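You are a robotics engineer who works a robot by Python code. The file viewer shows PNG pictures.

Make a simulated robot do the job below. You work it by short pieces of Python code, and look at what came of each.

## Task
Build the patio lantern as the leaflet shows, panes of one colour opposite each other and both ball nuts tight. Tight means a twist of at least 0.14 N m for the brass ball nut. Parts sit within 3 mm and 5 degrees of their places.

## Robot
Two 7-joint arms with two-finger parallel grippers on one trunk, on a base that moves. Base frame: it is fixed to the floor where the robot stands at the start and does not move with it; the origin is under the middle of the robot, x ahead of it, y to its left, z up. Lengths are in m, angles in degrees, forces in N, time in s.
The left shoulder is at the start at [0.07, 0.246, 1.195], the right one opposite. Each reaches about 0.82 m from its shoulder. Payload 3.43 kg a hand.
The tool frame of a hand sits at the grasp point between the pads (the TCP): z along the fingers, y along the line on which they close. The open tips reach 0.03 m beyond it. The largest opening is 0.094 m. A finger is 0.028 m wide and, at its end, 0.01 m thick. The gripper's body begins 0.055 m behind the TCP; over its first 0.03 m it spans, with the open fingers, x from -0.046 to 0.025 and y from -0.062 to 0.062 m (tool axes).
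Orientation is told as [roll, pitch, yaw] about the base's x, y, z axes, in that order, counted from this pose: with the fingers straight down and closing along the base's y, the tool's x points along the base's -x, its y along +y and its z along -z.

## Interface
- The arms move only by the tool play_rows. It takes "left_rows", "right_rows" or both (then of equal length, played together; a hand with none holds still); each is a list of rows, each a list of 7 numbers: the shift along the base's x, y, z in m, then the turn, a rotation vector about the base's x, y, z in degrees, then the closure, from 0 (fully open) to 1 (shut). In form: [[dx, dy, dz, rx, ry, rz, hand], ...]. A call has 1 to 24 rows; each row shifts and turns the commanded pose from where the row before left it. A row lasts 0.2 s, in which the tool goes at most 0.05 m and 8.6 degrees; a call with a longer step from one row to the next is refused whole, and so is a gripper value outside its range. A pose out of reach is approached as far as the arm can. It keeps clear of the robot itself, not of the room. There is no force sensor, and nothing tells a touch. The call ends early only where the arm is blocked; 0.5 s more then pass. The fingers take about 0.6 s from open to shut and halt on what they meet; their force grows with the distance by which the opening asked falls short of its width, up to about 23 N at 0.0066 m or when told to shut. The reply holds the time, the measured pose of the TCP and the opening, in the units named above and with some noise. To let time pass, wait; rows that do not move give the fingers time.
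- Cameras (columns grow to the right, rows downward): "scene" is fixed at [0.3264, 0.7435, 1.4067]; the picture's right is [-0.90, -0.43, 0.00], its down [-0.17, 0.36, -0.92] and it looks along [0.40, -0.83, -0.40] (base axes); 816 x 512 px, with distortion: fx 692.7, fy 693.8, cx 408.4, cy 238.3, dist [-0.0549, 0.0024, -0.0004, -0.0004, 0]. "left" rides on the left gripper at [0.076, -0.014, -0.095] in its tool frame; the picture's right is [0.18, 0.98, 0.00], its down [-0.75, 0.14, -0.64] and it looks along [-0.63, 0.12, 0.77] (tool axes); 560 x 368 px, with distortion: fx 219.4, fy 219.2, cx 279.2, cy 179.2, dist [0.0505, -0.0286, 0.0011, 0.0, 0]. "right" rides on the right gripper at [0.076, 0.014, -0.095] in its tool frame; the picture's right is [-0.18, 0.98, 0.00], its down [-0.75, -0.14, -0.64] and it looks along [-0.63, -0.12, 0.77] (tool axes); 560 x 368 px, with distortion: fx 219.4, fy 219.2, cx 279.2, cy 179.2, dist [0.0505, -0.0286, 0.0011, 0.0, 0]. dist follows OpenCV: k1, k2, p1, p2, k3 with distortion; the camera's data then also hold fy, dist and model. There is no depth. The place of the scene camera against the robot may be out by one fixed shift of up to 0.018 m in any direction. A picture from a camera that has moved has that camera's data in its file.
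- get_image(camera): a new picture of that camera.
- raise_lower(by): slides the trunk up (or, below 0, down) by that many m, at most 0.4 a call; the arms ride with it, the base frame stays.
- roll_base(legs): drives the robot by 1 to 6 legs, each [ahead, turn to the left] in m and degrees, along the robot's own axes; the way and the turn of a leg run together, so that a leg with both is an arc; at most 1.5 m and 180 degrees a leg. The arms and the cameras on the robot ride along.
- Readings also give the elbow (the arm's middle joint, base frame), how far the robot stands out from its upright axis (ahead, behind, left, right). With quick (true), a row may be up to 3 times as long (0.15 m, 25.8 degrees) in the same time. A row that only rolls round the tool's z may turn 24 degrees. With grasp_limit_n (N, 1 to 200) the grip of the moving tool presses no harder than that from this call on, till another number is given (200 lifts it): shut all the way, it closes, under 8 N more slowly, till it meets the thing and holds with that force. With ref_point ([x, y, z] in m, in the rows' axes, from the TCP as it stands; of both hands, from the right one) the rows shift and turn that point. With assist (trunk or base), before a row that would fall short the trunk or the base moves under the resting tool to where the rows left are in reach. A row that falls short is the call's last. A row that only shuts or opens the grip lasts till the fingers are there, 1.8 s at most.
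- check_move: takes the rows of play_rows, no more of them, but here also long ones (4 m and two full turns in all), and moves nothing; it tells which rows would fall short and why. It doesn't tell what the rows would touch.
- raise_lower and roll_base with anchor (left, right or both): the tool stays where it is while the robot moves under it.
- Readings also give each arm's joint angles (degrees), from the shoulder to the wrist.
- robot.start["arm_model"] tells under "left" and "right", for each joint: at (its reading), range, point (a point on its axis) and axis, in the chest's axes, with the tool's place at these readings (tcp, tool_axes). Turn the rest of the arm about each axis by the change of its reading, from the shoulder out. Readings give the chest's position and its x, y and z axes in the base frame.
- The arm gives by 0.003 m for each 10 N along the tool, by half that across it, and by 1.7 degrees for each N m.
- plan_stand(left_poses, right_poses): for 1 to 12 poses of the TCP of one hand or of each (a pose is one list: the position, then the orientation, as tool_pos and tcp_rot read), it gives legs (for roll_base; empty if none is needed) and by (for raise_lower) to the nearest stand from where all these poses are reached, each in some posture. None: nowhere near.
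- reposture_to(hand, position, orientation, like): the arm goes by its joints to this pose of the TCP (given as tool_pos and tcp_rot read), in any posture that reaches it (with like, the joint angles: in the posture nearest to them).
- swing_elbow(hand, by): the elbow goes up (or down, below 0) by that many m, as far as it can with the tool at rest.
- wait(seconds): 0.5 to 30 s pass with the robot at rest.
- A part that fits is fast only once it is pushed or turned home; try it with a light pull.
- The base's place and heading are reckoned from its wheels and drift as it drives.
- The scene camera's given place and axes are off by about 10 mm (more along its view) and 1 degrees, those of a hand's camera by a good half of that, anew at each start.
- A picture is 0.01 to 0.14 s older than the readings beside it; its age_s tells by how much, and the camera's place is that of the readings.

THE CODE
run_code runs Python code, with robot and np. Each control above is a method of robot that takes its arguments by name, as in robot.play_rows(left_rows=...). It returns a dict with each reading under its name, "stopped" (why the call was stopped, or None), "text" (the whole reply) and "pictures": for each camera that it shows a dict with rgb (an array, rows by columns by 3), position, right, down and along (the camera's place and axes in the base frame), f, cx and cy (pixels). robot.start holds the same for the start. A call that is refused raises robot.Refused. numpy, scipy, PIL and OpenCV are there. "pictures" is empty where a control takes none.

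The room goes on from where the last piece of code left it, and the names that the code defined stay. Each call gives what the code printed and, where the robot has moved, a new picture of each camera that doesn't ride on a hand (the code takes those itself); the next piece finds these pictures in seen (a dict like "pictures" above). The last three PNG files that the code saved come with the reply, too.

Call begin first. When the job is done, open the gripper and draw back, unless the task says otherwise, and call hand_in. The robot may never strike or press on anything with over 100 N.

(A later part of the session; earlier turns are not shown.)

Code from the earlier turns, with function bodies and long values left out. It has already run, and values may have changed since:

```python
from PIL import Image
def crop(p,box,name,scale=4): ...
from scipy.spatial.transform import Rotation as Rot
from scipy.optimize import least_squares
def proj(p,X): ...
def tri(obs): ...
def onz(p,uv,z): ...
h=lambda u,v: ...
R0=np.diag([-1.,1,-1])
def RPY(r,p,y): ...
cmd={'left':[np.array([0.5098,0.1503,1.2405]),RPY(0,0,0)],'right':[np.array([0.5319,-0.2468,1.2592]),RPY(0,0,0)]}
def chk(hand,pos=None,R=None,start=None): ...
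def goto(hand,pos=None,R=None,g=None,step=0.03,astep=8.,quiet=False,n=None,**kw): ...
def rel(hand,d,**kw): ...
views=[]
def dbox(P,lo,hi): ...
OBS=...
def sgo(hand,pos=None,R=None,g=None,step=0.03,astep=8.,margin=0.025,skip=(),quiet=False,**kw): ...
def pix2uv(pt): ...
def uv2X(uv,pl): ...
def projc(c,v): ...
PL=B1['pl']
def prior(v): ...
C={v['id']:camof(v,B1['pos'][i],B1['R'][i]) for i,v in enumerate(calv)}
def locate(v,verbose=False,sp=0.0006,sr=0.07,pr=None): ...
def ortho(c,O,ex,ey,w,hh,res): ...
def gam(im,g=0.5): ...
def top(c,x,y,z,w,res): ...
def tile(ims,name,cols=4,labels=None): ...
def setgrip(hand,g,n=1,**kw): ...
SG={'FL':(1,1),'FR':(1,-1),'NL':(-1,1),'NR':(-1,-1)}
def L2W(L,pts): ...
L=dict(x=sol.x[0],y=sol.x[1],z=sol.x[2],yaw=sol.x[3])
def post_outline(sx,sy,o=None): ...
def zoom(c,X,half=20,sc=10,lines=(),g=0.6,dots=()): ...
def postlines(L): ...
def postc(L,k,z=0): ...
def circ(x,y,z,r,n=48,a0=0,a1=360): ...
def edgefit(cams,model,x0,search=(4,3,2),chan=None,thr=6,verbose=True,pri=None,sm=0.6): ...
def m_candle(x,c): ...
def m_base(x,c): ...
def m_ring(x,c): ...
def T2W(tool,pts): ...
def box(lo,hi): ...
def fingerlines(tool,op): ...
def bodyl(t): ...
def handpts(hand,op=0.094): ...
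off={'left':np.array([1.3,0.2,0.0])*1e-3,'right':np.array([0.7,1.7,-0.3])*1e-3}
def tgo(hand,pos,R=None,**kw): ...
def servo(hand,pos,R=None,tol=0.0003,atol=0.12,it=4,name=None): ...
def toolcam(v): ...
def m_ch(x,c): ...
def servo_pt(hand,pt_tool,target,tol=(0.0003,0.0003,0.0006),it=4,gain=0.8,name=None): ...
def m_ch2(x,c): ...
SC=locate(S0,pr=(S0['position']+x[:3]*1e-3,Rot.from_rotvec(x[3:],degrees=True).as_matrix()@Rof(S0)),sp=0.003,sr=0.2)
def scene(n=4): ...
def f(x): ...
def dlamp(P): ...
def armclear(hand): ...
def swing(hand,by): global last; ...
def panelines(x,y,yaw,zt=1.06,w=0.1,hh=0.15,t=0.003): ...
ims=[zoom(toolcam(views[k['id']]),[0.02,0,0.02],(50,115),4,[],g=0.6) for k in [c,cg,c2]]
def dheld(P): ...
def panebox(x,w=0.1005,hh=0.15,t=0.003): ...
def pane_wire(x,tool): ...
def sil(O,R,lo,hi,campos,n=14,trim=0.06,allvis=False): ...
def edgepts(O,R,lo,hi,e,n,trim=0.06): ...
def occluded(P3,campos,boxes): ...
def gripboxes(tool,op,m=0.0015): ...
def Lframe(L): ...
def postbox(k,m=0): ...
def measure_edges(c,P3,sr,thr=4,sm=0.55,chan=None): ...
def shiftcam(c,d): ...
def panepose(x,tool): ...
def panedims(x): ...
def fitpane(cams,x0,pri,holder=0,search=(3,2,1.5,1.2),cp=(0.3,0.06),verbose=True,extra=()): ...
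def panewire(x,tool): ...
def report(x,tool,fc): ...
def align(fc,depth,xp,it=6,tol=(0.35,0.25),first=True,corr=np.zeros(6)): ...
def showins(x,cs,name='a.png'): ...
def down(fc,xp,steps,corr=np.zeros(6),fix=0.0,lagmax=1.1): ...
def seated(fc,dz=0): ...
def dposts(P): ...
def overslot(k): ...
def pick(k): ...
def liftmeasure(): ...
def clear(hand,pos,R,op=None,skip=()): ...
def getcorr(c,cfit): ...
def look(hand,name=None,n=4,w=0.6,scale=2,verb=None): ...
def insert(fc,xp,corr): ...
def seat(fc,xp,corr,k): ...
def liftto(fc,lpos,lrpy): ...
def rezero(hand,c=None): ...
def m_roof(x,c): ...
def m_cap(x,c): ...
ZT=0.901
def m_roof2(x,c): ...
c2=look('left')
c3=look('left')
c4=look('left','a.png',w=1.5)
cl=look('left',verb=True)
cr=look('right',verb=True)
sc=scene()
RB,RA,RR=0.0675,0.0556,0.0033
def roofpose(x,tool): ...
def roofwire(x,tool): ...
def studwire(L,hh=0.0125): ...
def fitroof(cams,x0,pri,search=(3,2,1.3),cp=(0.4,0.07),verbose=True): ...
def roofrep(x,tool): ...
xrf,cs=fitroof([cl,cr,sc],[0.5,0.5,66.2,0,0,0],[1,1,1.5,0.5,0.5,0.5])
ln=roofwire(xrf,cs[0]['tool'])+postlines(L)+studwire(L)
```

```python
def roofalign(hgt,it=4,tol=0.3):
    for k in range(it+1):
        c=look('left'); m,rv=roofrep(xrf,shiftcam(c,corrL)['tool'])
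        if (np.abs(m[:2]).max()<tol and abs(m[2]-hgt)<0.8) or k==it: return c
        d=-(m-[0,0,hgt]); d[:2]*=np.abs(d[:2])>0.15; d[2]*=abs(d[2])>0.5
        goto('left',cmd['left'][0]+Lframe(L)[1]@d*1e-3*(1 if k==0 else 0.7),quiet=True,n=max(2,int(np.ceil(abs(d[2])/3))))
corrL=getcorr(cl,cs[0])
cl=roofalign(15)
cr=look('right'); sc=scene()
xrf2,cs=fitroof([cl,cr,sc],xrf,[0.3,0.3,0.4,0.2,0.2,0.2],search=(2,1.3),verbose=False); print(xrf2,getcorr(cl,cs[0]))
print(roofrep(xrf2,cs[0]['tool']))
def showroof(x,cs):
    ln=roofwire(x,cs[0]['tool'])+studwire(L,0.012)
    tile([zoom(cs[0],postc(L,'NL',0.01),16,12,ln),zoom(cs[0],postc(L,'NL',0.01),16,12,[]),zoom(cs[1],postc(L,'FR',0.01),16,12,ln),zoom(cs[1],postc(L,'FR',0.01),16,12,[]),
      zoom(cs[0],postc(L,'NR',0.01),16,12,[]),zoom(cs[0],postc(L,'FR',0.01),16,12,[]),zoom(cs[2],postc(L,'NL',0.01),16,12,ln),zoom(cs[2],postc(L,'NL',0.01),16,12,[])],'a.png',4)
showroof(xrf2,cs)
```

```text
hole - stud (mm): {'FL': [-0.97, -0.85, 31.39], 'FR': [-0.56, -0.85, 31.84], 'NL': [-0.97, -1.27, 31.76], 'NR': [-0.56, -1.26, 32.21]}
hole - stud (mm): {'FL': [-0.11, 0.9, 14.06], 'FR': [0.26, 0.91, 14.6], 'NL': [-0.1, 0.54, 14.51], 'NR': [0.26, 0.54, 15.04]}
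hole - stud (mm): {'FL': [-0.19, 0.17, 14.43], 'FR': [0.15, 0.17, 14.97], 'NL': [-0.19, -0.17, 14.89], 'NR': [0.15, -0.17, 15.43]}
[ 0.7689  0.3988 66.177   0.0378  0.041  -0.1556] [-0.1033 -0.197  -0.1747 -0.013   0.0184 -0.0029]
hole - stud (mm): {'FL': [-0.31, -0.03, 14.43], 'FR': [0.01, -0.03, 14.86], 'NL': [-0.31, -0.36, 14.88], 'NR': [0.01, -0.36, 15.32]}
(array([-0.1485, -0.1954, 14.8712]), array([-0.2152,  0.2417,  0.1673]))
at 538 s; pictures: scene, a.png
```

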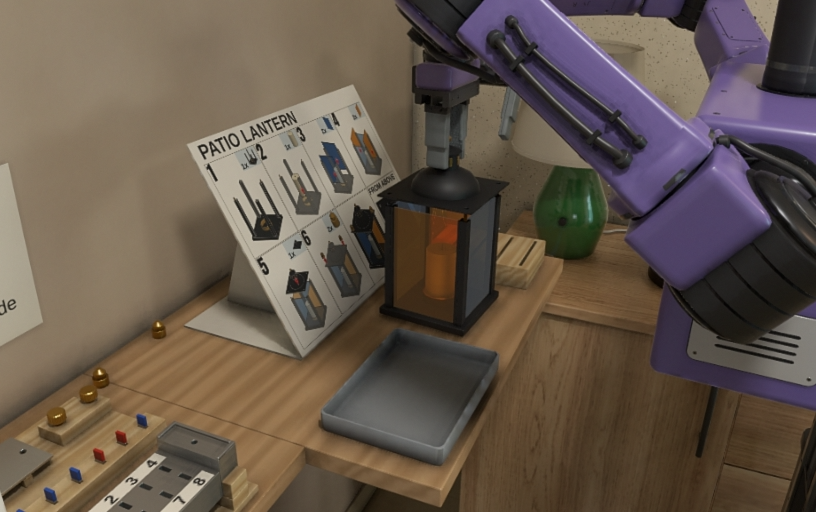

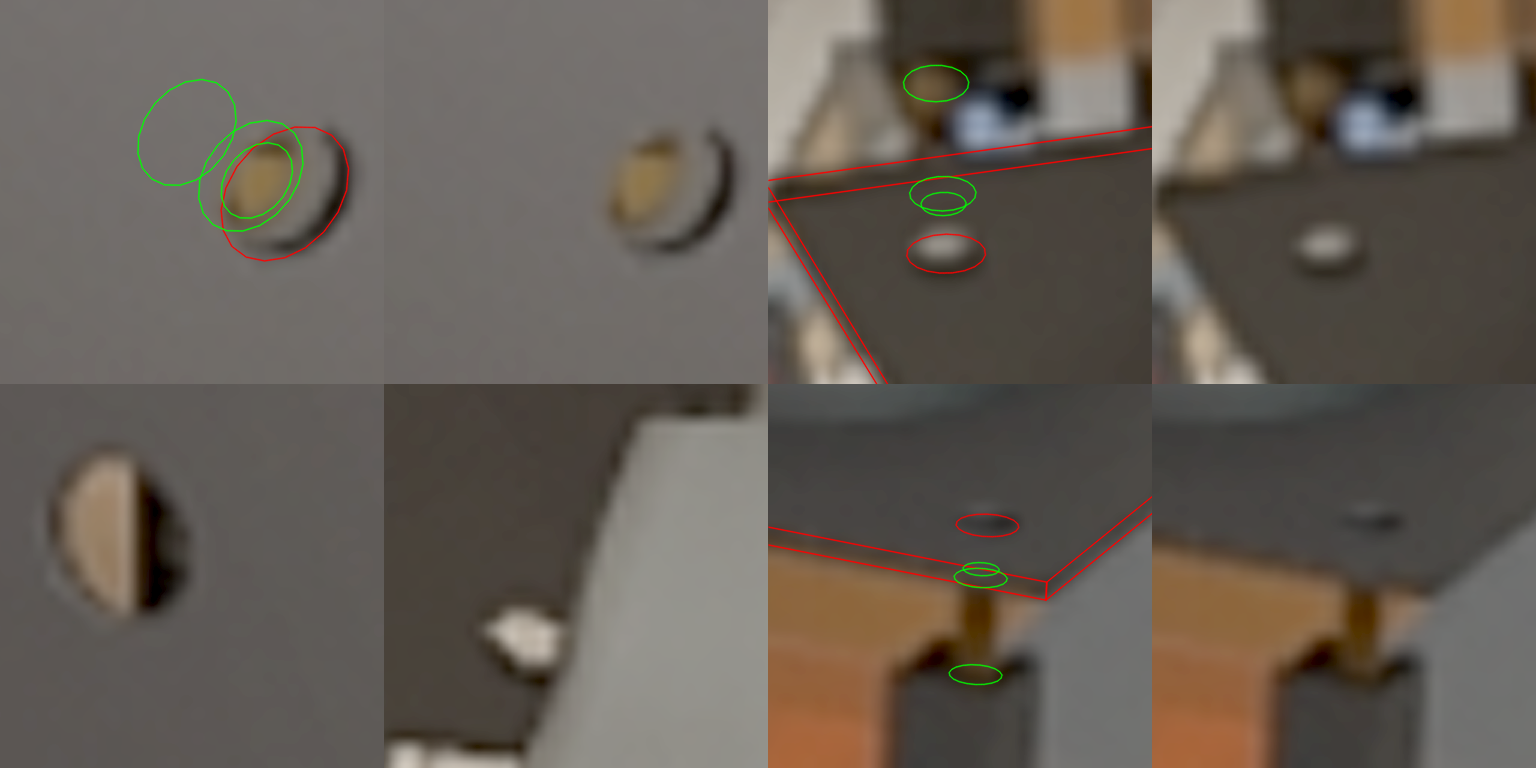

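```python
xrf=xrf2; corrL=getcorr(cl,cs[0])
def roofdown(steps,fix=0.3):
    c=C[max(i for i in C if C[i].get('hand')=='left')]; m,_=roofrep(xrf,shiftcam(c,corrL)['tool']); z0=(c['tool'][0]-cmd['left'][0])[2]
    for dz in steps:
        d=np.r_[-m[:2]*fix,-dz]; goto('left',cmd['left'][0]+Lframe(L)[1]@d*1e-3,quiet=True,n=2)
        c=look('left'); m,_=roofrep(xrf,shiftcam(c,corrL)['tool']); lag=((c['tool'][0]-cmd['left'][0])[2]-z0)*1e3
        if lag>1.3: print('LAG',lag); break
    return c
cl=roofdown([2,2,2,2])
cr=look('right'); sc=scene()
xrf2,cs=fitroof([cl,cr,sc],xrf,[0.5,0.5,0.5,1,1,0.5],search=(3,2,1.3),verbose=False); print(xrf2,getcorr(cl,cs[0]))
print(roofrep(xrf2,cs[0]['tool'])); showroof(xrf2,cs)
```

```text
hole - stud (mm): {'FL': [-0.31, -0.03, 14.43], 'FR': [0.01, -0.03, 14.86], 'NL': [-0.31, -0.36, 14.88], 'NR': [0.01, -0.36, 15.32]}
hole - stud (mm): {'FL': [-0.41, -0.23, 12.26], 'FR': [-0.04, -0.23, 12.65], 'NL': [-0.41, -0.6, 12.68], 'NR': [-0.03, -0.6, 13.08]}
hole - stud (mm): {'FL': [-0.17, 0.47, 10.55], 'FR': [0.19, 0.47, 10.95], 'NL': [-0.16, 0.12, 11.06], 'NR': [0.19, 0.12, 11.47]}
hole - stud (mm): {'FL': [-0.53, 0.45, 8.32], 'FR': [-0.18, 0.45, 8.7], 'NL': [-0.53, 0.1, 8.77], 'NR': [-0.18, 0.1, 9.15]}
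hole - stud (mm): {'FL': [-0.09, 0.92, 6.02], 'FR': [0.24, 0.92, 6.42], 'NL': [-0.09, 0.59, 6.41], 'NR': [0.25, 0.59, 6.82]}
[ 0.7894  0.3965 66.1156  0.052   0.0686 -0.1327] [ 0.0364 -0.1313 -0.1589 -0.0161 -0.      0.0051]
hole - stud (mm): {'FL': [0.09, 0.98, 6.09], 'FR': [0.4, 0.98, 6.53], 'NL': [0.09, 0.68, 6.51], 'NR': [0.4, 0.68, 6.94]}
(array([0.2448, 0.8291, 6.518 ]), array([-0.2172,  0.2214,  0.1565]))
at 544 s; pictures: scene, a.png
```

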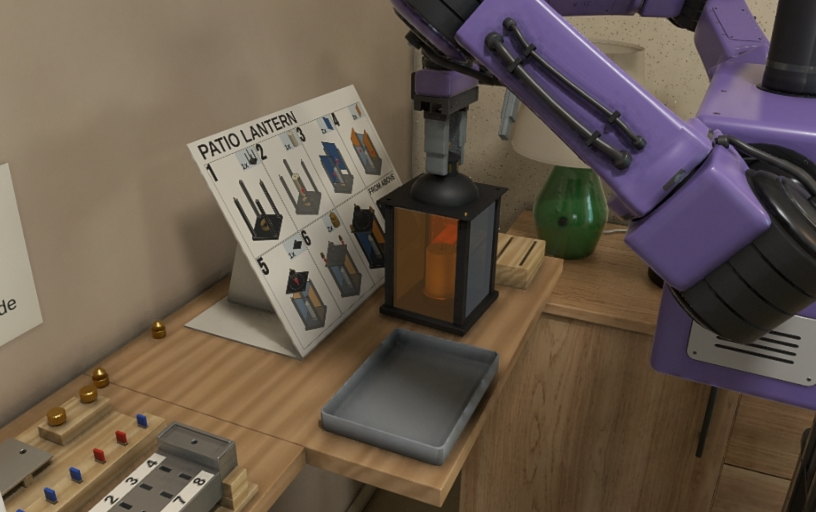

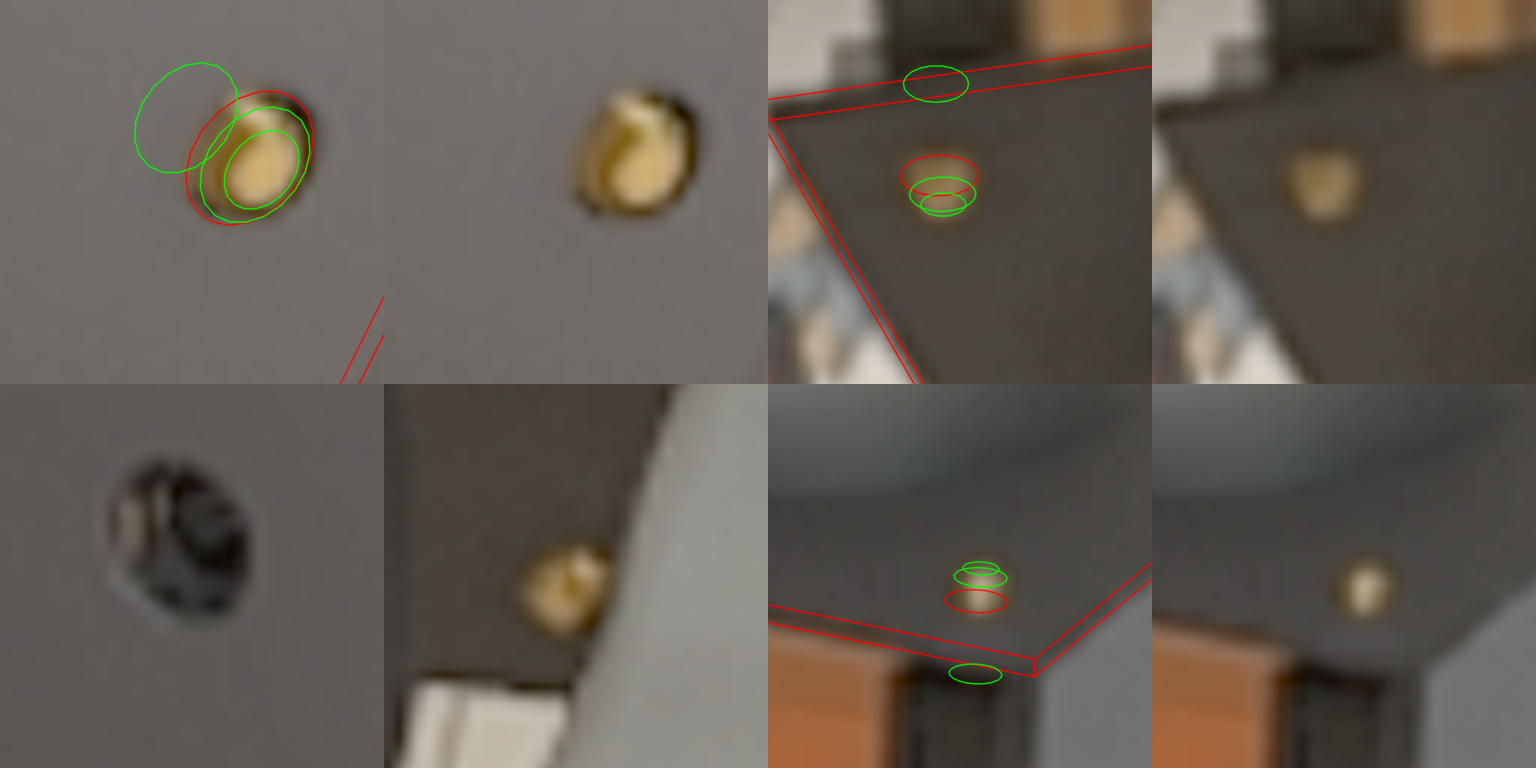

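```python
cl=roofdown([2,2,1.5,1,0.6],fix=0.5)
setgrip('left',0.36)
rel('left',[0,0,0.012],step=0.006,quiet=True)
cl=look('left'); cr=look('right'); sc=scene()
x0=np.r_[cl['tool'][1].T@(L2W(L,[0,0,0.002])[0]-cl['tool'][0])*1e3,0,0,0]
xrf2,cs=fitroof([cl,cr,sc],x0,[1,1,1,1,1,0.5],search=(3,2,1.3),verbose=False); print(xrf2,getcorr(cl,cs[0]),getcorr(cr,cs[1]))
print(roofrep(xrf2,cs[0]['tool'])); showroof(xrf2,cs)
rel('left',[0,0,0.06],step=0.015)
```

```text
hole - stud (mm): {'FL': [-0.09, 0.92, 6.02], 'FR': [0.24, 0.92, 6.42], 'NL': [-0.09, 0.59, 6.41], 'NR': [0.25, 0.59, 6.82]}
hole - stud (mm): {'FL': [-0.4, 0.25, 4.25], 'FR': [-0.1, 0.25, 4.65], 'NL': [-0.4, -0.06, 4.63], 'NR': [-0.1, -0.06, 5.04]}
hole - stud (mm): {'FL': [0.1, 0.59, 2.14], 'FR': [0.48, 0.59, 2.52], 'NL': [0.1, 0.21, 2.52], 'NR': [0.48, 0.22, 2.9]}
hole - stud (mm): {'FL': [-0.19, -0.17, 0.62], 'FR': [0.15, -0.17, 0.94], 'NL': [-0.19, -0.51, 0.84], 'NR': [0.15, -0.51, 1.16]}
hole - stud (mm): {'FL': [-0.32, 0.43, 0.56], 'FR': [0.03, 0.43, 0.74], 'NL': [-0.32, 0.08, 0.86], 'NR': [0.03, 0.08, 1.05]}
hole - stud (mm): {'FL': [-0.29, 0.36, 0.68], 'FR': [0.09, 0.36, 0.59], 'NL': [-0.28, -0.01, 1.09], 'NR': [0.09, -0.01, 1.0]}
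LAG 1.5200292916841551
left t=550.4 pos [ 0.6692 -0.0757  1.135 ] rpy [0.1, 0.2, -2.0] open 0.0602 err(mm) [ 0.3 -0.6  0.6] aerr [0.1 0.2 0. ] q [127.0, 2.3, 70.4, 82.4, -20.9, -96.9, 97.6]
[ 0.8319  0.3273 76.969   0.0311 -0.0915 -0.1599] [ 0.0411 -0.0599 -0.2226 -0.0138  0.0003 -0.002 ] [ 0.0699 -0.0802  0.2121  0.0185  0.0012 -0.0076]
hole - stud (mm): {'FL': [0.04, 0.52, 0.85], 'FR': [0.38, 0.52, 0.73], 'NL': [0.04, 0.19, 1.03], 'NR': [0.38, 0.19, 0.91]}
(array([0.2115, 0.3559, 0.8773]), array([0.066 , 0.0908, 0.1737]))
left t=554.2 pos [ 0.6696 -0.0758  1.2083] rpy [0.1, 0.3, -2.1] open 0.0602 err(mm) [ 0.7 -0.7  1.9] aerr [ 0.1  0.3 -0.1] q [132.1, 1.3, 73.3, 75.1, -11.0, -108.0, 99.4]
at 554 s; pictures: scene, a.png
```

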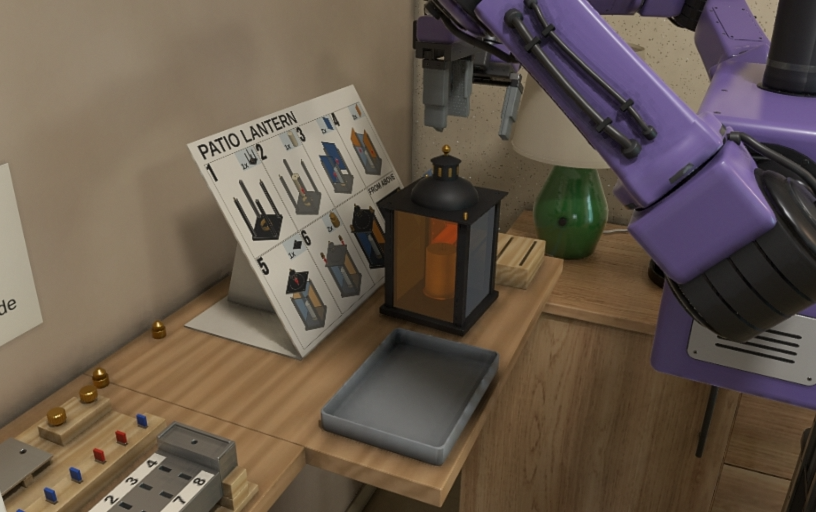

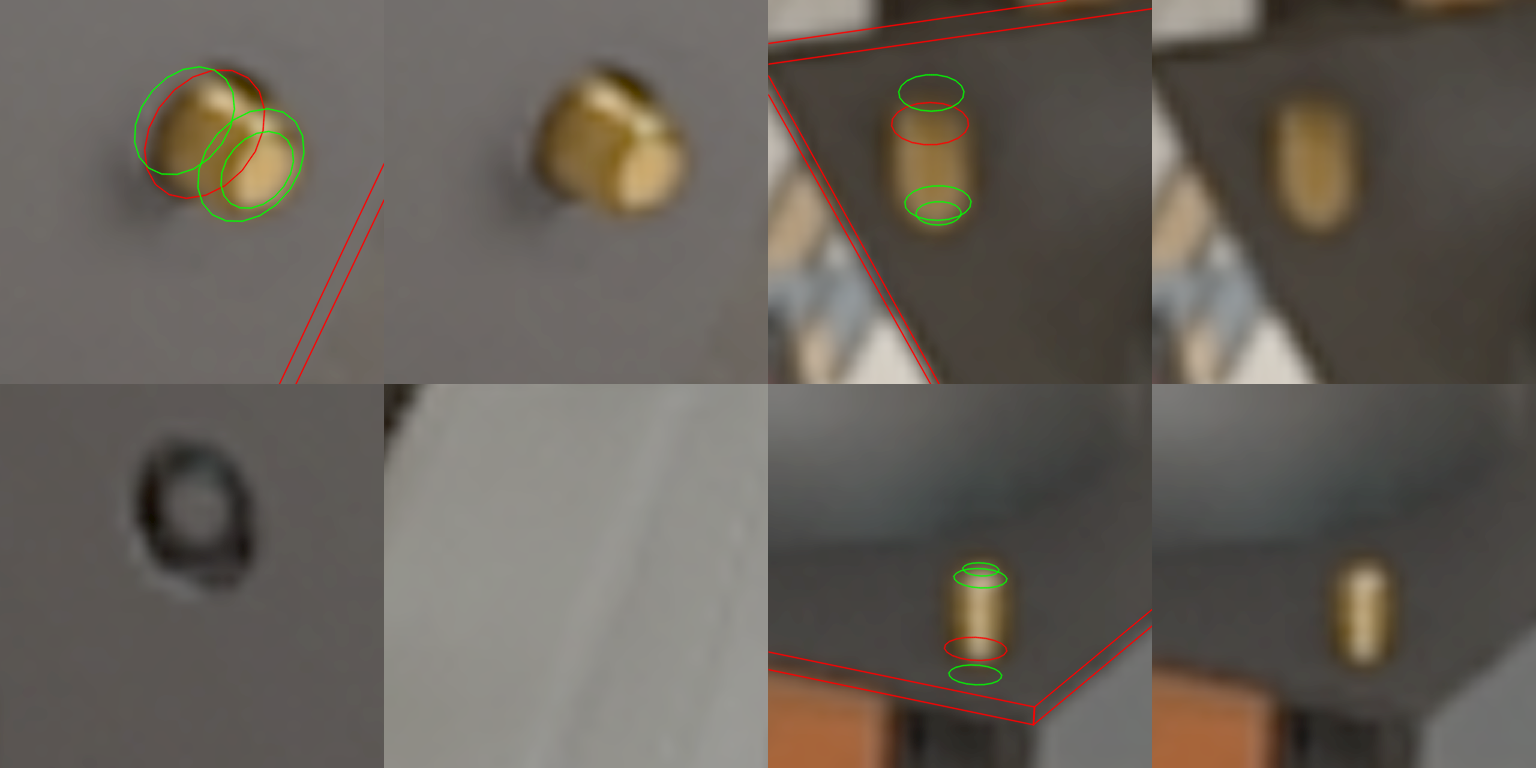

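```python
OBS['lantern']=lambda P:np.minimum(dbox((P-Lframe(L)[0])@Lframe(L)[1],[-0.068,-0.068,-0.17],[0.068,0.068,0.013]),np.minimum(dbox((P-Lframe(L)[0])@Lframe(L)[1],[-0.046,-0.046,-0.17],[0.046,0.046,0.036]),dbox((P-Lframe(L)[0])@Lframe(L)[1],[-0.021,-0.021,-0.17],[0.021,0.021,0.08])))
sgo('right',[0.64,-0.24,1.2],[0,0,60]); armclear('right')
sgo('left',[0.70,0.16,1.2],[0,0,0],g=0,quiet=True)
sgo('left',[0.80,0.24,1.06],[0,-25,0],quiet=True); nv=[look('left',verb=True)]
sgo('left',[0.885,0.245,0.99],[0,-25,-10]); armclear('left'); nv.append(look('left','a.png',verb=True))
ims=[]
for X in [[0.971,0.175,0.912],[0.955,0.29,0.912]]:
    for c in [SC,C[59],nv[0],nv[1]]: ims.append(zoom(c,X,20,10,[],g=0.7,dots=[X]))
tile(ims,'b.png',4)
```

```text
right t=556.0 pos [ 0.6387 -0.2407  1.1989] rpy [0.1, 0.1, 59.7] open 0.0939 err(mm) [-1.3 -0.7 -1.1] aerr [-0.   0.1 -0.3] q [159.8, 51.3, 43.5, 113.4, -14.9, -109.6, 20.3]
right elbow [ 0.3844 -0.4604  1.3711] arm clearance lamp 0.138
view 290 n 30 med 0.1 dpos [0.32 0.49 0.33] tool [0.801  0.2414 1.0598] [ -0.12 -24.86  -0.04] tool-cmd [ 0.99  1.43 -0.18]
Traceback (most recent call last):
  File "code76", line 6, in <module>
    sgo('left',[0.885,0.245,0.99],[0,-25,-10]); armclear('left'); nv.append(look('left','a.png',verb=True))
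    ~~~^^^^^^^^^^^^^^^^^^^^^^^^^^^^^^^^^^^^^^^
  File "code13", line 49, in sgo
    if c[0]<margin: raise Stop(f'clearance {c}')
                    ^^^^^^^^^^^^^^^^^^^^^^^^^^^^
Stop: clearance (0.004, 'lock')
at 561 s; pictures: scene
```

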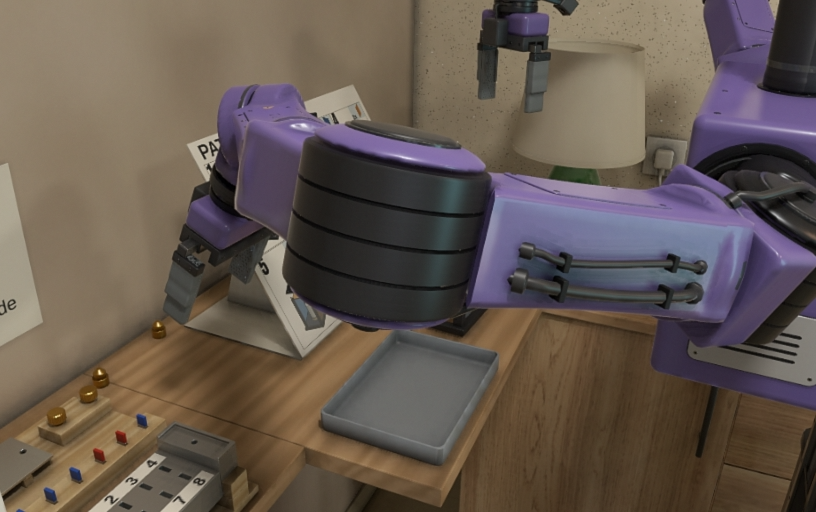

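```python
sgo('left',[0.885,0.238,1.015],[0,-25,-10]); armclear('left'); nv.append(look('left','a.png',verb=True))
ims=[]
for X in [[0.971,0.175,0.912],[0.955,0.29,0.912]]:
    for c in [SC,C[59],nv[0],nv[1]]: ims.append(zoom(c,X,20,10,[],g=0.7,dots=[X]))
tile(ims,'b.png',4)
```

```text
left t=562.2 pos [0.8863 0.2383 1.0147] rpy [0.0, -24.9, -9.9] open 0.0939 err(mm) [ 1.3  0.3 -0.3] aerr [0.  0.1 0.1] q [103.6, 43.4, 69.2, 82.5, -72.6, -68.4, 49.9]
left elbow [0.5236 0.4256 1.2395] arm clearance leaflet 0.091
view 291 n 0 med 0 dpos [0. 0. 0.] tool [0.8861 0.2382 1.015 ] [  0.11 -24.98  -9.91] tool-cmd [1.14 0.19 0.02]
at 563 s; pictures: scene, a.png, b.png
```

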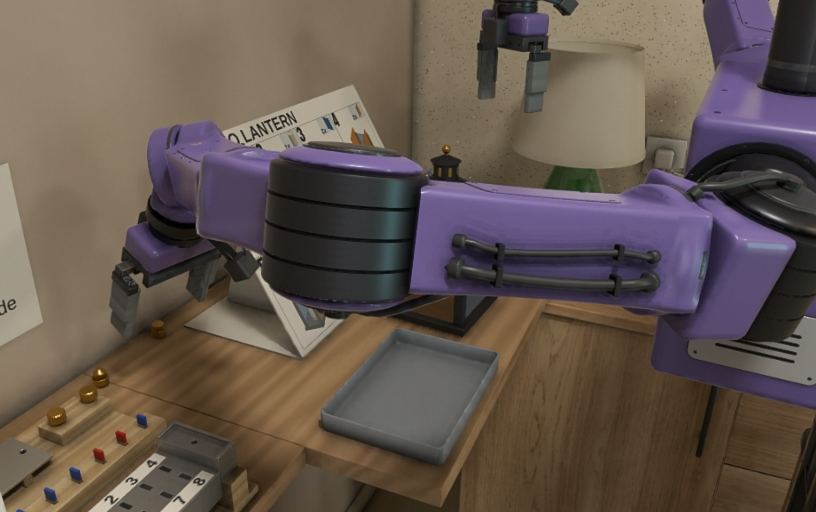

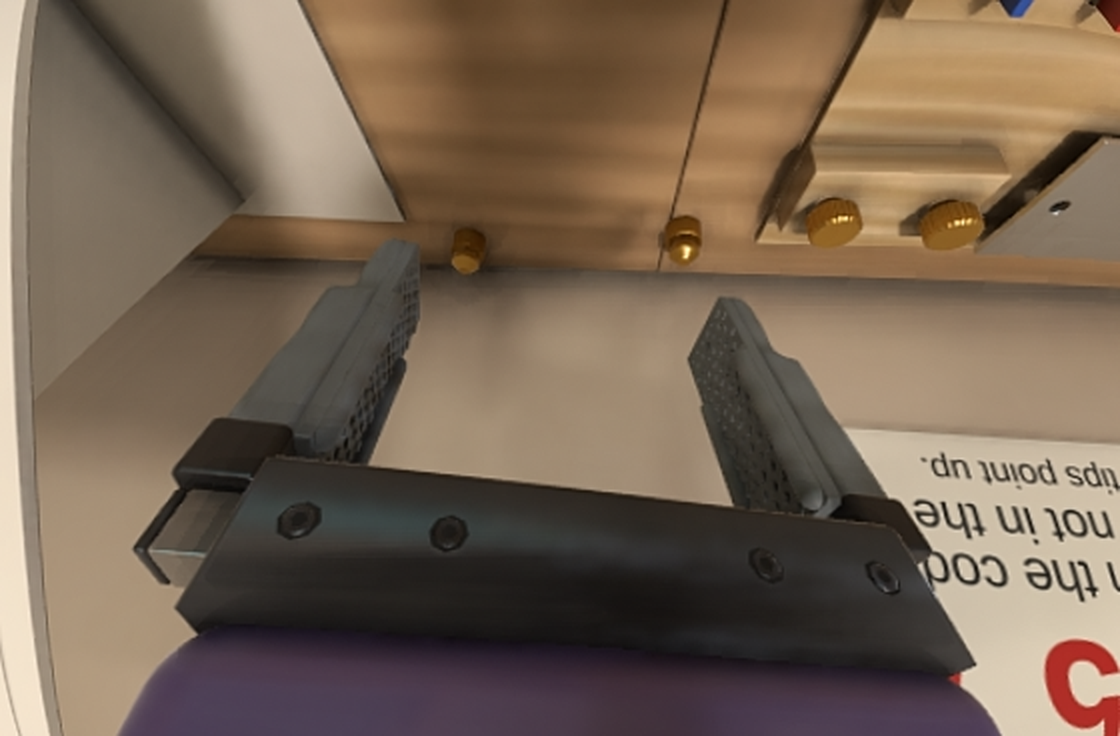

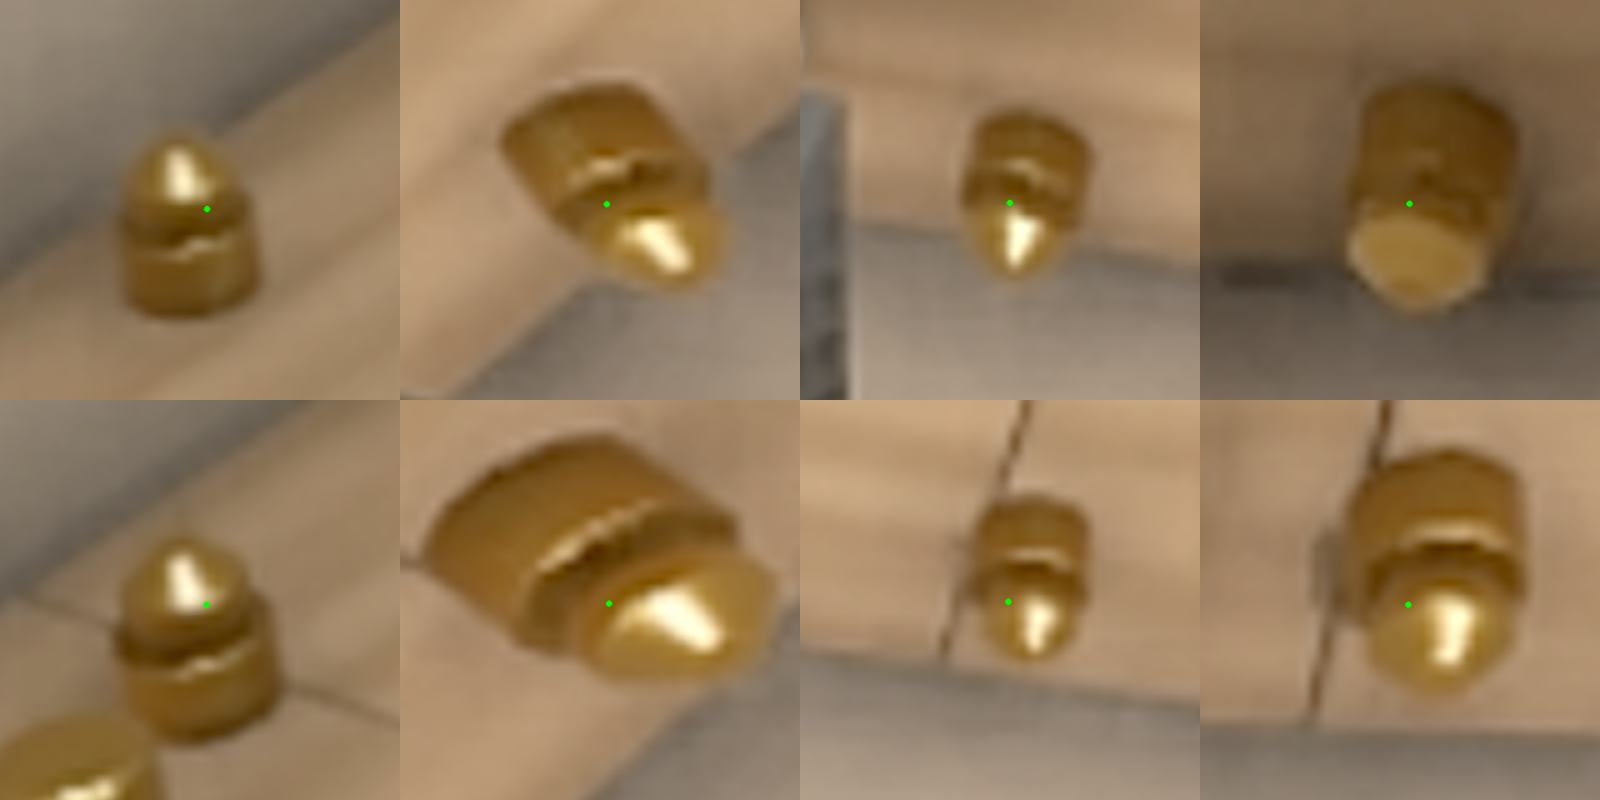

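```python
def nutsil(O,R,c,r=0.009,hc=0.011,rb=0.0075,zb=0.0165,parts='bst'):
    cl=R.T@(c['position']-O); a=np.degrees(np.arctan2(cl[1],cl[0])); out=[]
    if 'b' in parts: out.append((O+circ(0,0,0,r,14,a-75,a+75)@R.T,0))
    if 's' in parts:
        for s_ in [1,-1]:
            t=np.radians(a+s_*88); out.append((O+np.stack([np.full(6,r*np.cos(t)),np.full(6,r*np.sin(t)),np.linspace(0.0015,hc-0.0015,6)],1)@R.T,0))
    if 't' in parts:
        B=O+R@[0,0,zb]; d=(B-c['position']); d/=np.linalg.norm(d); up=R[:,2]-d*(d@R[:,2]); up/=np.linalg.norm(up); sd=np.cross(d,up)
        t=np.radians(np.linspace(-80,80,14)); out.append((B+rb*(np.outer(np.cos(t),up)+np.outer(np.sin(t),sd)),0))
    return out
ncams=[SC,C[57],C[59],nv[0],nv[1],C[262],C[263]]
def m_nuts(x,c): return nutsil(np.array([x[0],x[1],x[4]]),np.eye(3),c,x[5],0.011,x[6],x[7])+nutsil(np.array([x[2],x[3],x[4]]),np.eye(3),c,x[5],0.011,x[6],x[7])
xn=edgefit(ncams,m_nuts,[0.974,0.177,0.957,0.2925,0.901,0.009,0.0075,0.016],search=(3,2,1.5),thr=2,chan=[0.5,0.5,-1.5])
ims=[]
for X in [[xn[0],xn[1],0.912],[xn[2],xn[3],0.912]]:
    for c in [SC,C[59],nv[0],nv[1]]: ims.append(zoom(c,X,20,8,[p for p,_ in m_nuts(xn,c)],g=0.7))
tile(ims,'b.png',4)
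c=nv[1]
print('table back edge',onz(c,h(560,268),ZT),onz(c,h(900,281),ZT),onz(c,h(200,257),ZT))
print('stand corner',onz(c,h(405,220),ZT+0.001),'kit corner',onz(c,h(757,241),0.912),onz(c,h(812,145),0.93),onz(c,h(835,222),0.94))
print('note corner',tri([(C[262],h(626,438)),(SC,(43,322.5))]), tri([(C[61],h(993,191)),(SC,(43,322.5))]))
print('leaflet edge',uv2X(pix2uv([[40,47],[47,476]]),PL))
```

```text
fit [0.97319, 0.17644, 0.95405, 0.29273, 0.90046, 0.00887, 0.00698, 0.01485] [(78, 0.34), (74, 0.55), (75, 0.39), (77, 0.21), (80, 0.19), (80, 0.18), (80, 0.18)]
table back edge [0.9944 0.2288 0.901 ] [0.9869 0.4255 0.901 ] [ 1.0093 -0.0059  0.901 ]
stand corner [0.96   0.1437 0.902 ] kit corner [0.948  0.3278 0.912 ] [0.8793 0.3161 0.93  ] [0.9038 0.3357 0.94  ]
note corner (array([0.9949, 0.3233, 0.9909]), [array([ 0.1, -0.8]), array([-0.6, -1. ])]) (array([0.9971, 0.3223, 0.989 ]), [array([-1. ,  0.1]), array([-0.8, -0.4])])
leaflet edge [[0.9179 0.1421 1.1658]
 [0.7676 0.1371 0.9059]]
at 563 s; pictures: b.png
```

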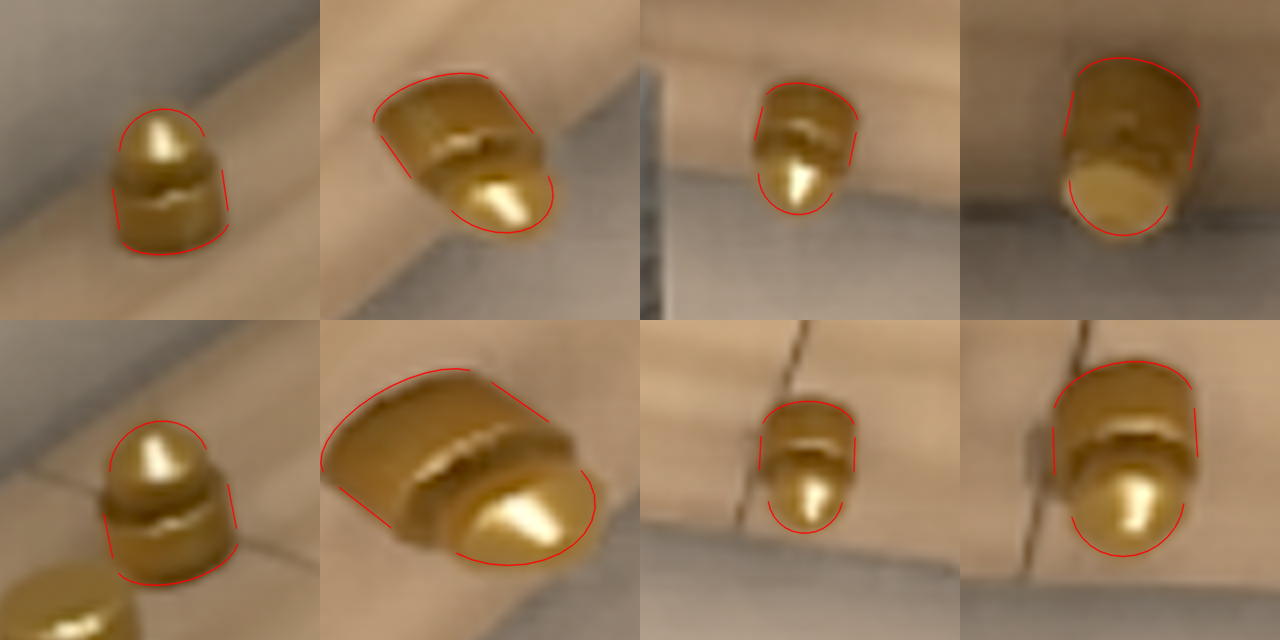

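```python
ims=[]
for z in [0.912,0.93]:
    for i in [57,61,263,291]:
        im=gam(top(C[i],0.93,0.32,z,0.16,0.0004),0.7); ims.append(im)
tile(ims,'a.png',4,[f'{i} z{z}' for z in [0.912,0.93] for i in [57,61,263,291]])
print(tri([(C[262],h(933,466)),(C[4] if 4 in C else C[25],(0,0))]) if 0 else '')
for c,u in [(C[291],[h(846,429),h(1119,441)]),(C[262],[h(626,438),h(933,466)])]:
    print([onz(c,p,0.990) for p in u])
```

```text
[array([0.9963, 0.3834, 0.99  ]), array([0.9837, 0.5083, 0.99  ])]
[array([0.9988, 0.3244, 0.99  ]), array([0.9802, 0.5947, 0.99  ])]
at 563 s; pictures: a.png
```

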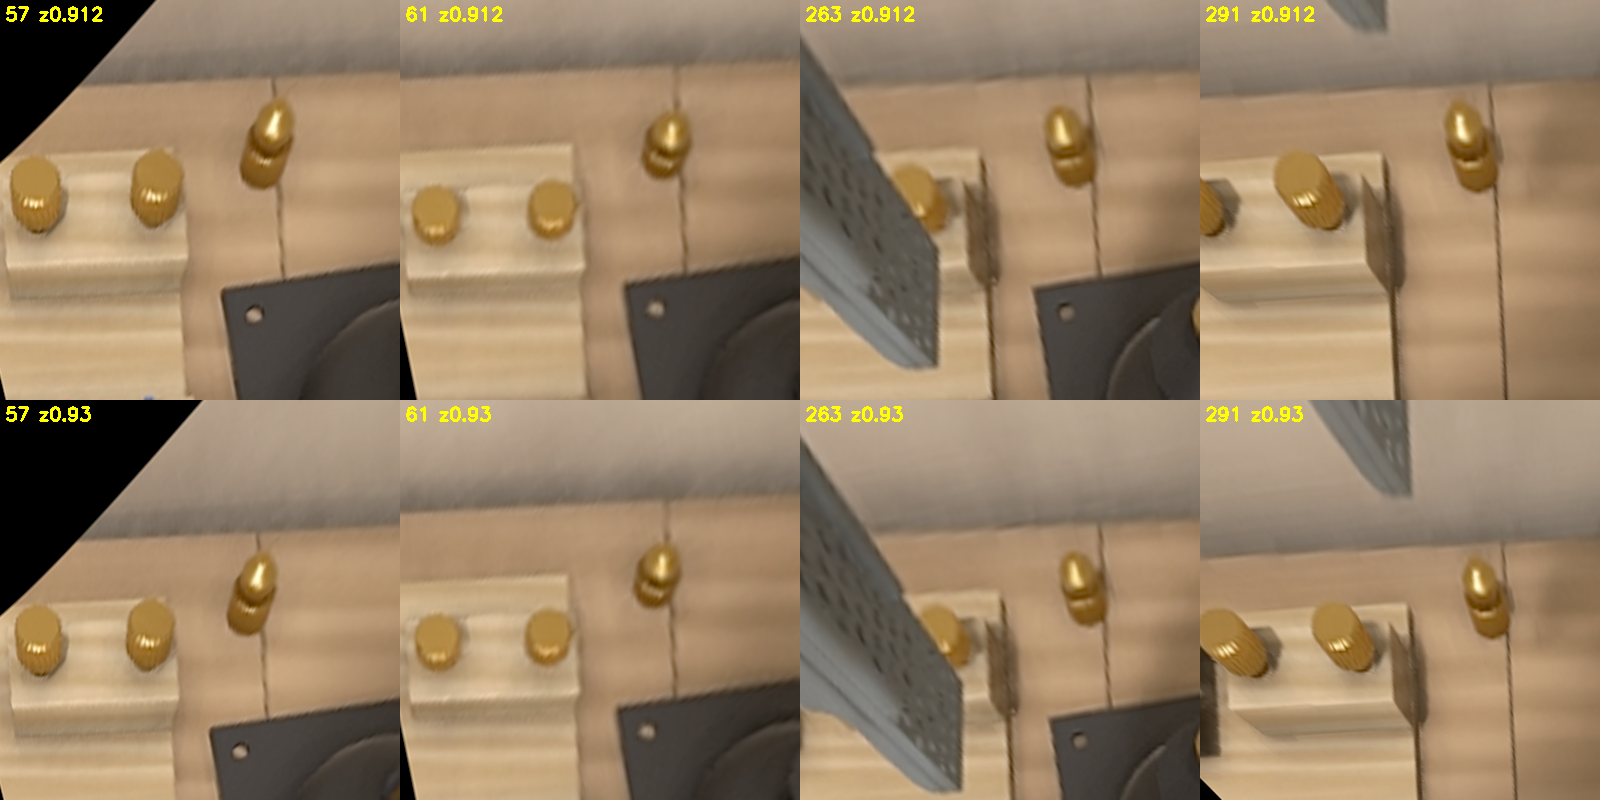

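```python
ZT=0.9005
OBS['wall']=lambda P:0.9965-0.045*(P[:,1]-0.32)-P[:,0]
OBS['lock']=lambda P:np.min([dbox(P,[0.68,0.34,0.9],[0.79,0.6,0.965]),dbox(P,[0.815,0.32,0.9],[0.85,0.6,0.935]),dbox(P,[0.85,0.323,0.9],[0.955,0.6,0.91]),dbox(P,[0.892,0.326,0.9],[0.935,0.6,0.938])],0)
OBS['stand']=lambda P:dbox(P,[0.765,-0.27,0.9],[0.965,0.145,0.903])
OBS['tray']=lambda P:dbox(P,[0.52,0.03,0.9],[0.69,0.25,0.928])
def grasp_pose(N,t,yaw,xc,gap=0.0015,hc=0.008):
    R=RPY(0,-t,yaw); s_,c_=np.sin(np.radians(t)),np.cos(np.radians(t))
    zc=0.030-((hc-gap)-(0.014-xc)*s_)/c_
    return np.array([N[0],N[1],ZT+hc])-R@np.array([xc,0.0004,zc]),R,zc
def allclear(hand,pos,R,op):
    Pn=np.array(pos)+handpts(hand,op)@R.T; return {k:round(float(f(Pn).min())*1e3,1) for k,f in OBS.items() if f(Pn).min()<0.05}
N1,N2=xn[:2].copy(),xn[2:4].copy()
g2=grasp_pose(N2,20,8,0.005); print(g2[0],g2[2],allclear('left',g2[0],g2[1],0.028),chk('left',g2[0],g2[1])['text'])
for t,yw in [(35,-15),(40,-12),(42,-15),(38,-18)]:
    g1=grasp_pose(N1,t,yw,0.008); print(t,yw,g1[0],g1[2],allclear('left',g1[0],g1[1],0.027),chk('left',g1[0],g1[1])['text'])
off['left']=np.array([1.0,0.3,0])*1e-3
tgo('left',g2[0]+[-0.005,0,0.035],g2[1],g=0.69,margin=0.015,step=0.02); armclear('left')
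c=look('left','a.png')
NS=dict(r=0.0089,hc=0.010,rb=0.007,zb=0.015)
def nutfit(cams,N0,z=None):
    x=edgefit(cams,lambda x,c:nutsil(np.array([x[0],x[1],ZT if z is None else z]),np.eye(3),c,**NS),N0,search=(4,2.5,1.5),thr=2,chan=[0.5,0.5,-1.5]); return x
n=nutfit([c],N2); print(n-N2)
Image.fromarray(zoom(c,[*n,0.91],30,8,[p for p,_ in nutsil(np.r_[n,ZT],np.eye(3),c,**NS)],g=0.7)).save('b.png')
```

```text
[0.9498 0.2917 0.935 ] 0.02635857658730239 {'wall': 21.4, 'table': 1.2, 'lock': 6.3} every row is in reach
35 -15 [0.9649 0.1783 0.9346] 0.026266210402308792 {'leaflet': 7.5, 'wall': 2.8, 'table': 0.9, 'stand': 9.3} every row is in reach
40 -12 [0.9624 0.1783 0.934 ] 0.026549450406403868 {'leaflet': 5.4, 'wall': 4.7, 'table': 0.9, 'stand': 8.7} every row is in reach
42 -15 [0.9616 0.1791 0.9337] 0.026655811523345594 {'leaflet': 13.8, 'wall': 4.3, 'table': 0.8, 'stand': 9.1} every row is in reach
38 -18 [0.9636 0.1791 0.9343] 0.02643909536106854 {'leaflet': 16.1, 'wall': 2.6, 'table': 0.9, 'stand': 9.7} every row is in reach
Traceback (most recent call last):
  File "code80", line 18, in <module>
    tgo('left',g2[0]+[-0.005,0,0.035],g2[1],g=0.69,margin=0.015,step=0.02); armclear('left')
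    ~~~^^^^^^^^^^^^^^^^^^^^^^^^^^^^^^^^^^^^^^^^^^^^^^^^^^^^^^^^^^^^^^^^^^^
  File "code27", line 20, in tgo
    def tgo(hand,pos,R=None,**kw): return sgo(hand,np.array(pos)-off[hand],R,**kw)
                                          ~~~^^^^^^^^^^^^^^^^^^^^^^^^^^^^^^^^^^^^^
  File "code13", line 49, in sgo
    if c[0]<margin: raise Stop(f'clearance {c}')
                    ^^^^^^^^^^^^^^^^^^^^^^^^^^^^
Stop: clearance (0.0109, 'lock')
at 563 s; pictures: scene
```

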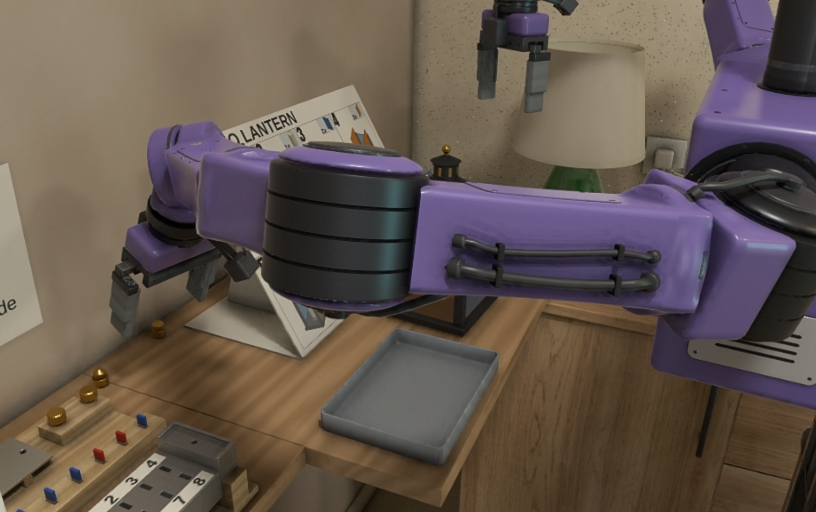

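```python
setgrip('left',0.69)
tgo('left',g2[0]+[-0.005,0,0.035],g2[1],margin=0.008,step=0.015); armclear('left')
c=look('left','a.png',verb=True)
NS=dict(r=0.0089,hc=0.010,rb=0.007,zb=0.015)
def nutfit(cams,N0,z=None):
    x=edgefit(cams,lambda x,c:nutsil(np.array([x[0],x[1],ZT if z is None else z]),np.eye(3),c,**NS),N0,search=(4,2.5,1.5),thr=2,chan=[0.5,0.5,-1.5]); return x
n=nutfit([c],N2); print(n-N2)
Image.fromarray(zoom(c,[*n,0.91],30,8,[p for p,_ in nutsil(np.r_[n,ZT],np.eye(3),c,**NS)],g=0.7)).save('b.png')
```

```text
left t=563.6 pos [0.8867 0.2381 1.0146] rpy [0.2, -25.0, -9.9] open 0.0288 err(mm) [ 1.7  0.1 -0.4] aerr [ 0.2 -0.   0.2] q [103.6, 43.4, 69.1, 82.6, -72.8, -68.3, 50.0]
left t=565.6 pos [0.9427 0.2908 0.9705] rpy [0.0, -20.2, 7.9] open 0.0288 err(mm) [-1.1 -0.6  0.5] aerr [ 0.  -0.2 -0.1] q [96.3, 30.3, 66.9, 53.3, -64.7, -70.6, 51.4]
left elbow [0.5617 0.3692 1.2132] arm clearance wall 0.058
view 292 n 0 med 0 dpos [0. 0. 0.] tool [0.9439 0.2911 0.9698] [ -0.01 -20.14   7.94] tool-cmd [ 0.07 -0.31 -0.19]
fit [0.9528, 0.2924] [(40, 0.21)]
[-0.0012 -0.0003]
at 566 s; pictures: scene, a.png, b.png
```

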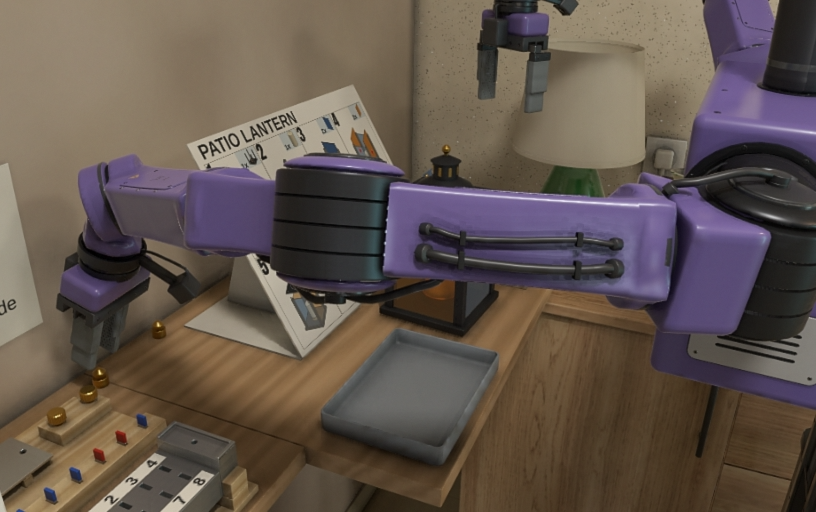

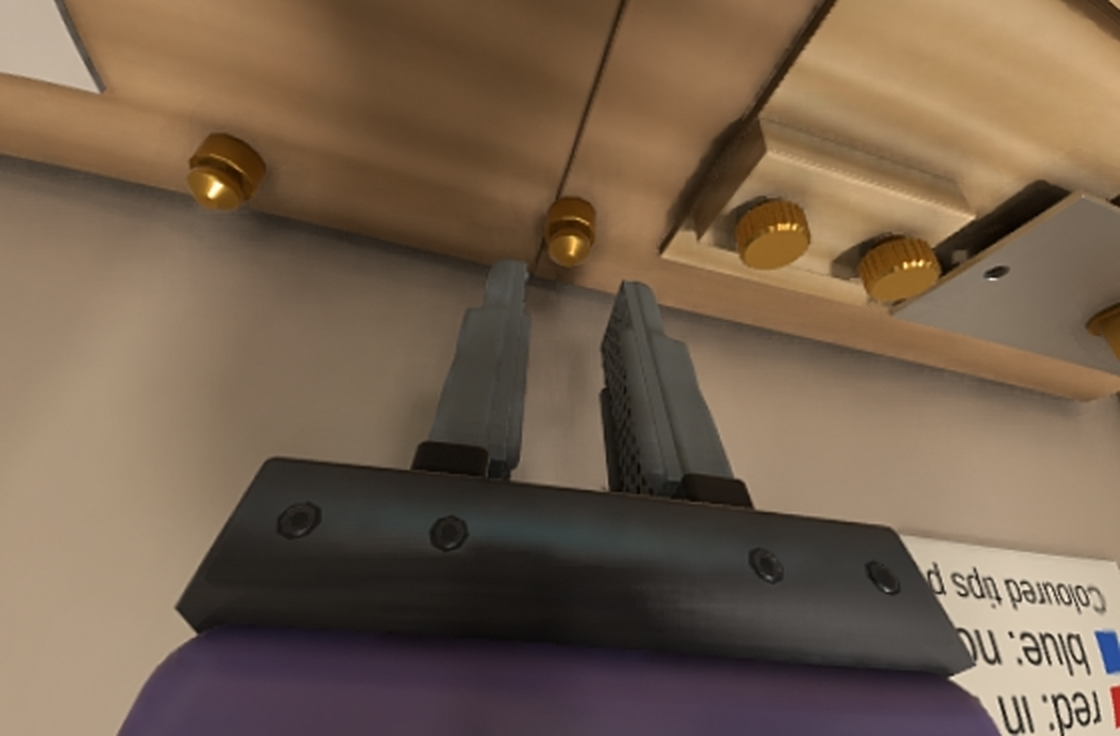

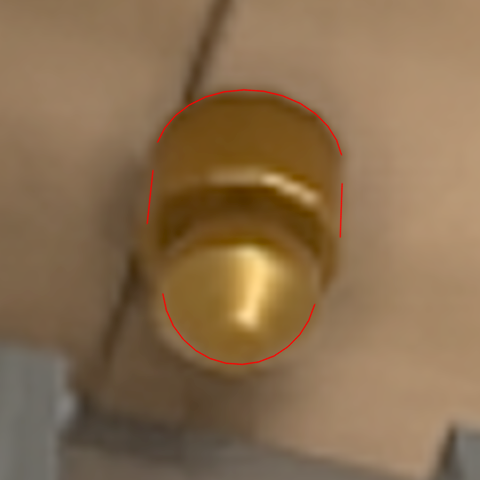

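```python
NS=dict(r=0.0089,hc=0.010,rb=0.0076,zb=0.0152)
off['left']=c['tool'][0]-cmd['left'][0]
g2=grasp_pose([0.9535,0.2925],20,8,0.005)
tgo('left',g2[0]+[0,0,0.008],margin=0.004,step=0.008); c=look('left',verb=True); off['left']=c['tool'][0]-cmd['left'][0]
tgo('left',g2[0],margin=0.0005,step=0.003); c1=look('left',verb=True)
setgrip('left',1); setgrip('left',1,3); c2=look('left',verb=True)
rel('left',[-0.002,0,0.008],step=0.003); c3=look('left')
rel('left',[-0.012,-0.004,0.025],step=0.008); c4=look('left')
tile([zoom(toolcam(views[j['id']]),[0.005,0,0.022],40,5,[],g=0.7) for j in [c1,c2,c3,c4]],'a.png',4)
```

```text
left t=567.6 pos [0.9502 0.2919 0.944 ] rpy [0.0, -20.1, 7.9] open 0.0288 err(mm) [1.  0.1 0.8] aerr [ 0.  -0.1 -0.1] q [93.2, 28.2, 67.5, 49.2, -65.3, -68.7, 49.2]
view 293 n 0 med 0 dpos [0. 0. 0.] tool [0.9503 0.2915 0.9438] [  0.01 -20.14   7.89] tool-cmd [ 1.05 -0.35  0.66]
left t=569.2 pos [0.9488 0.2911 0.935 ] rpy [0.0, -20.1, 7.9] open 0.0288 err(mm) [ 0.6 -0.8  0.7] aerr [ 0.  -0.1 -0.1] q [92.5, 28.1, 67.1, 49.1, -65.7, -67.5, 49.1]
view 294 n 0 med 0 dpos [0. 0. 0.] tool [0.9494 0.2911 0.9344] [  0.04 -20.16   7.9 ] tool-cmd [ 1.21 -0.79  0.04]
left t=570.4 pos [0.9488 0.2911 0.9347] rpy [0.0, -20.1, 7.9] open 0.0168 err(mm) [ 0.6 -0.8  0.4] aerr [ 0.  -0.1 -0.1] q [92.5, 28.1, 67.1, 49.0, -65.7, -67.5, 49.0]
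left t=571.1 pos [0.9488 0.2911 0.9347] rpy [0.0, -20.1, 7.9] open 0.0168 err(mm) [ 0.6 -0.8  0.4] aerr [ 0.  -0.1 -0.1] q [92.5, 28.1, 67.1, 49.0, -65.7, -67.5, 49.0]
view 295 n 0 med 0 dpos [0. 0. 0.] tool [0.9496 0.2913 0.9344] [  0.05 -20.17   7.89] tool-cmd [ 1.34 -0.56  0.12]
left t=572.9 pos [0.9468 0.2915 0.9436] rpy [0.0, -20.1, 7.9] open 0.0168 err(mm) [ 0.6 -0.4  1.3] aerr [ 0.  -0.1 -0.1] q [93.7, 28.9, 66.8, 50.6, -65.4, -68.2, 49.9]
left t=574.8 pos [0.9351 0.2889 0.9681] rpy [0.1, -20.1, 7.9] open 0.0168 err(mm) [0.9 1.  0.8] aerr [ 0.1 -0.1 -0.1] q [98.2, 32.3, 65.2, 58.0, -65.3, -70.2, 54.0]
at 575 s; pictures: scene, a.png
```

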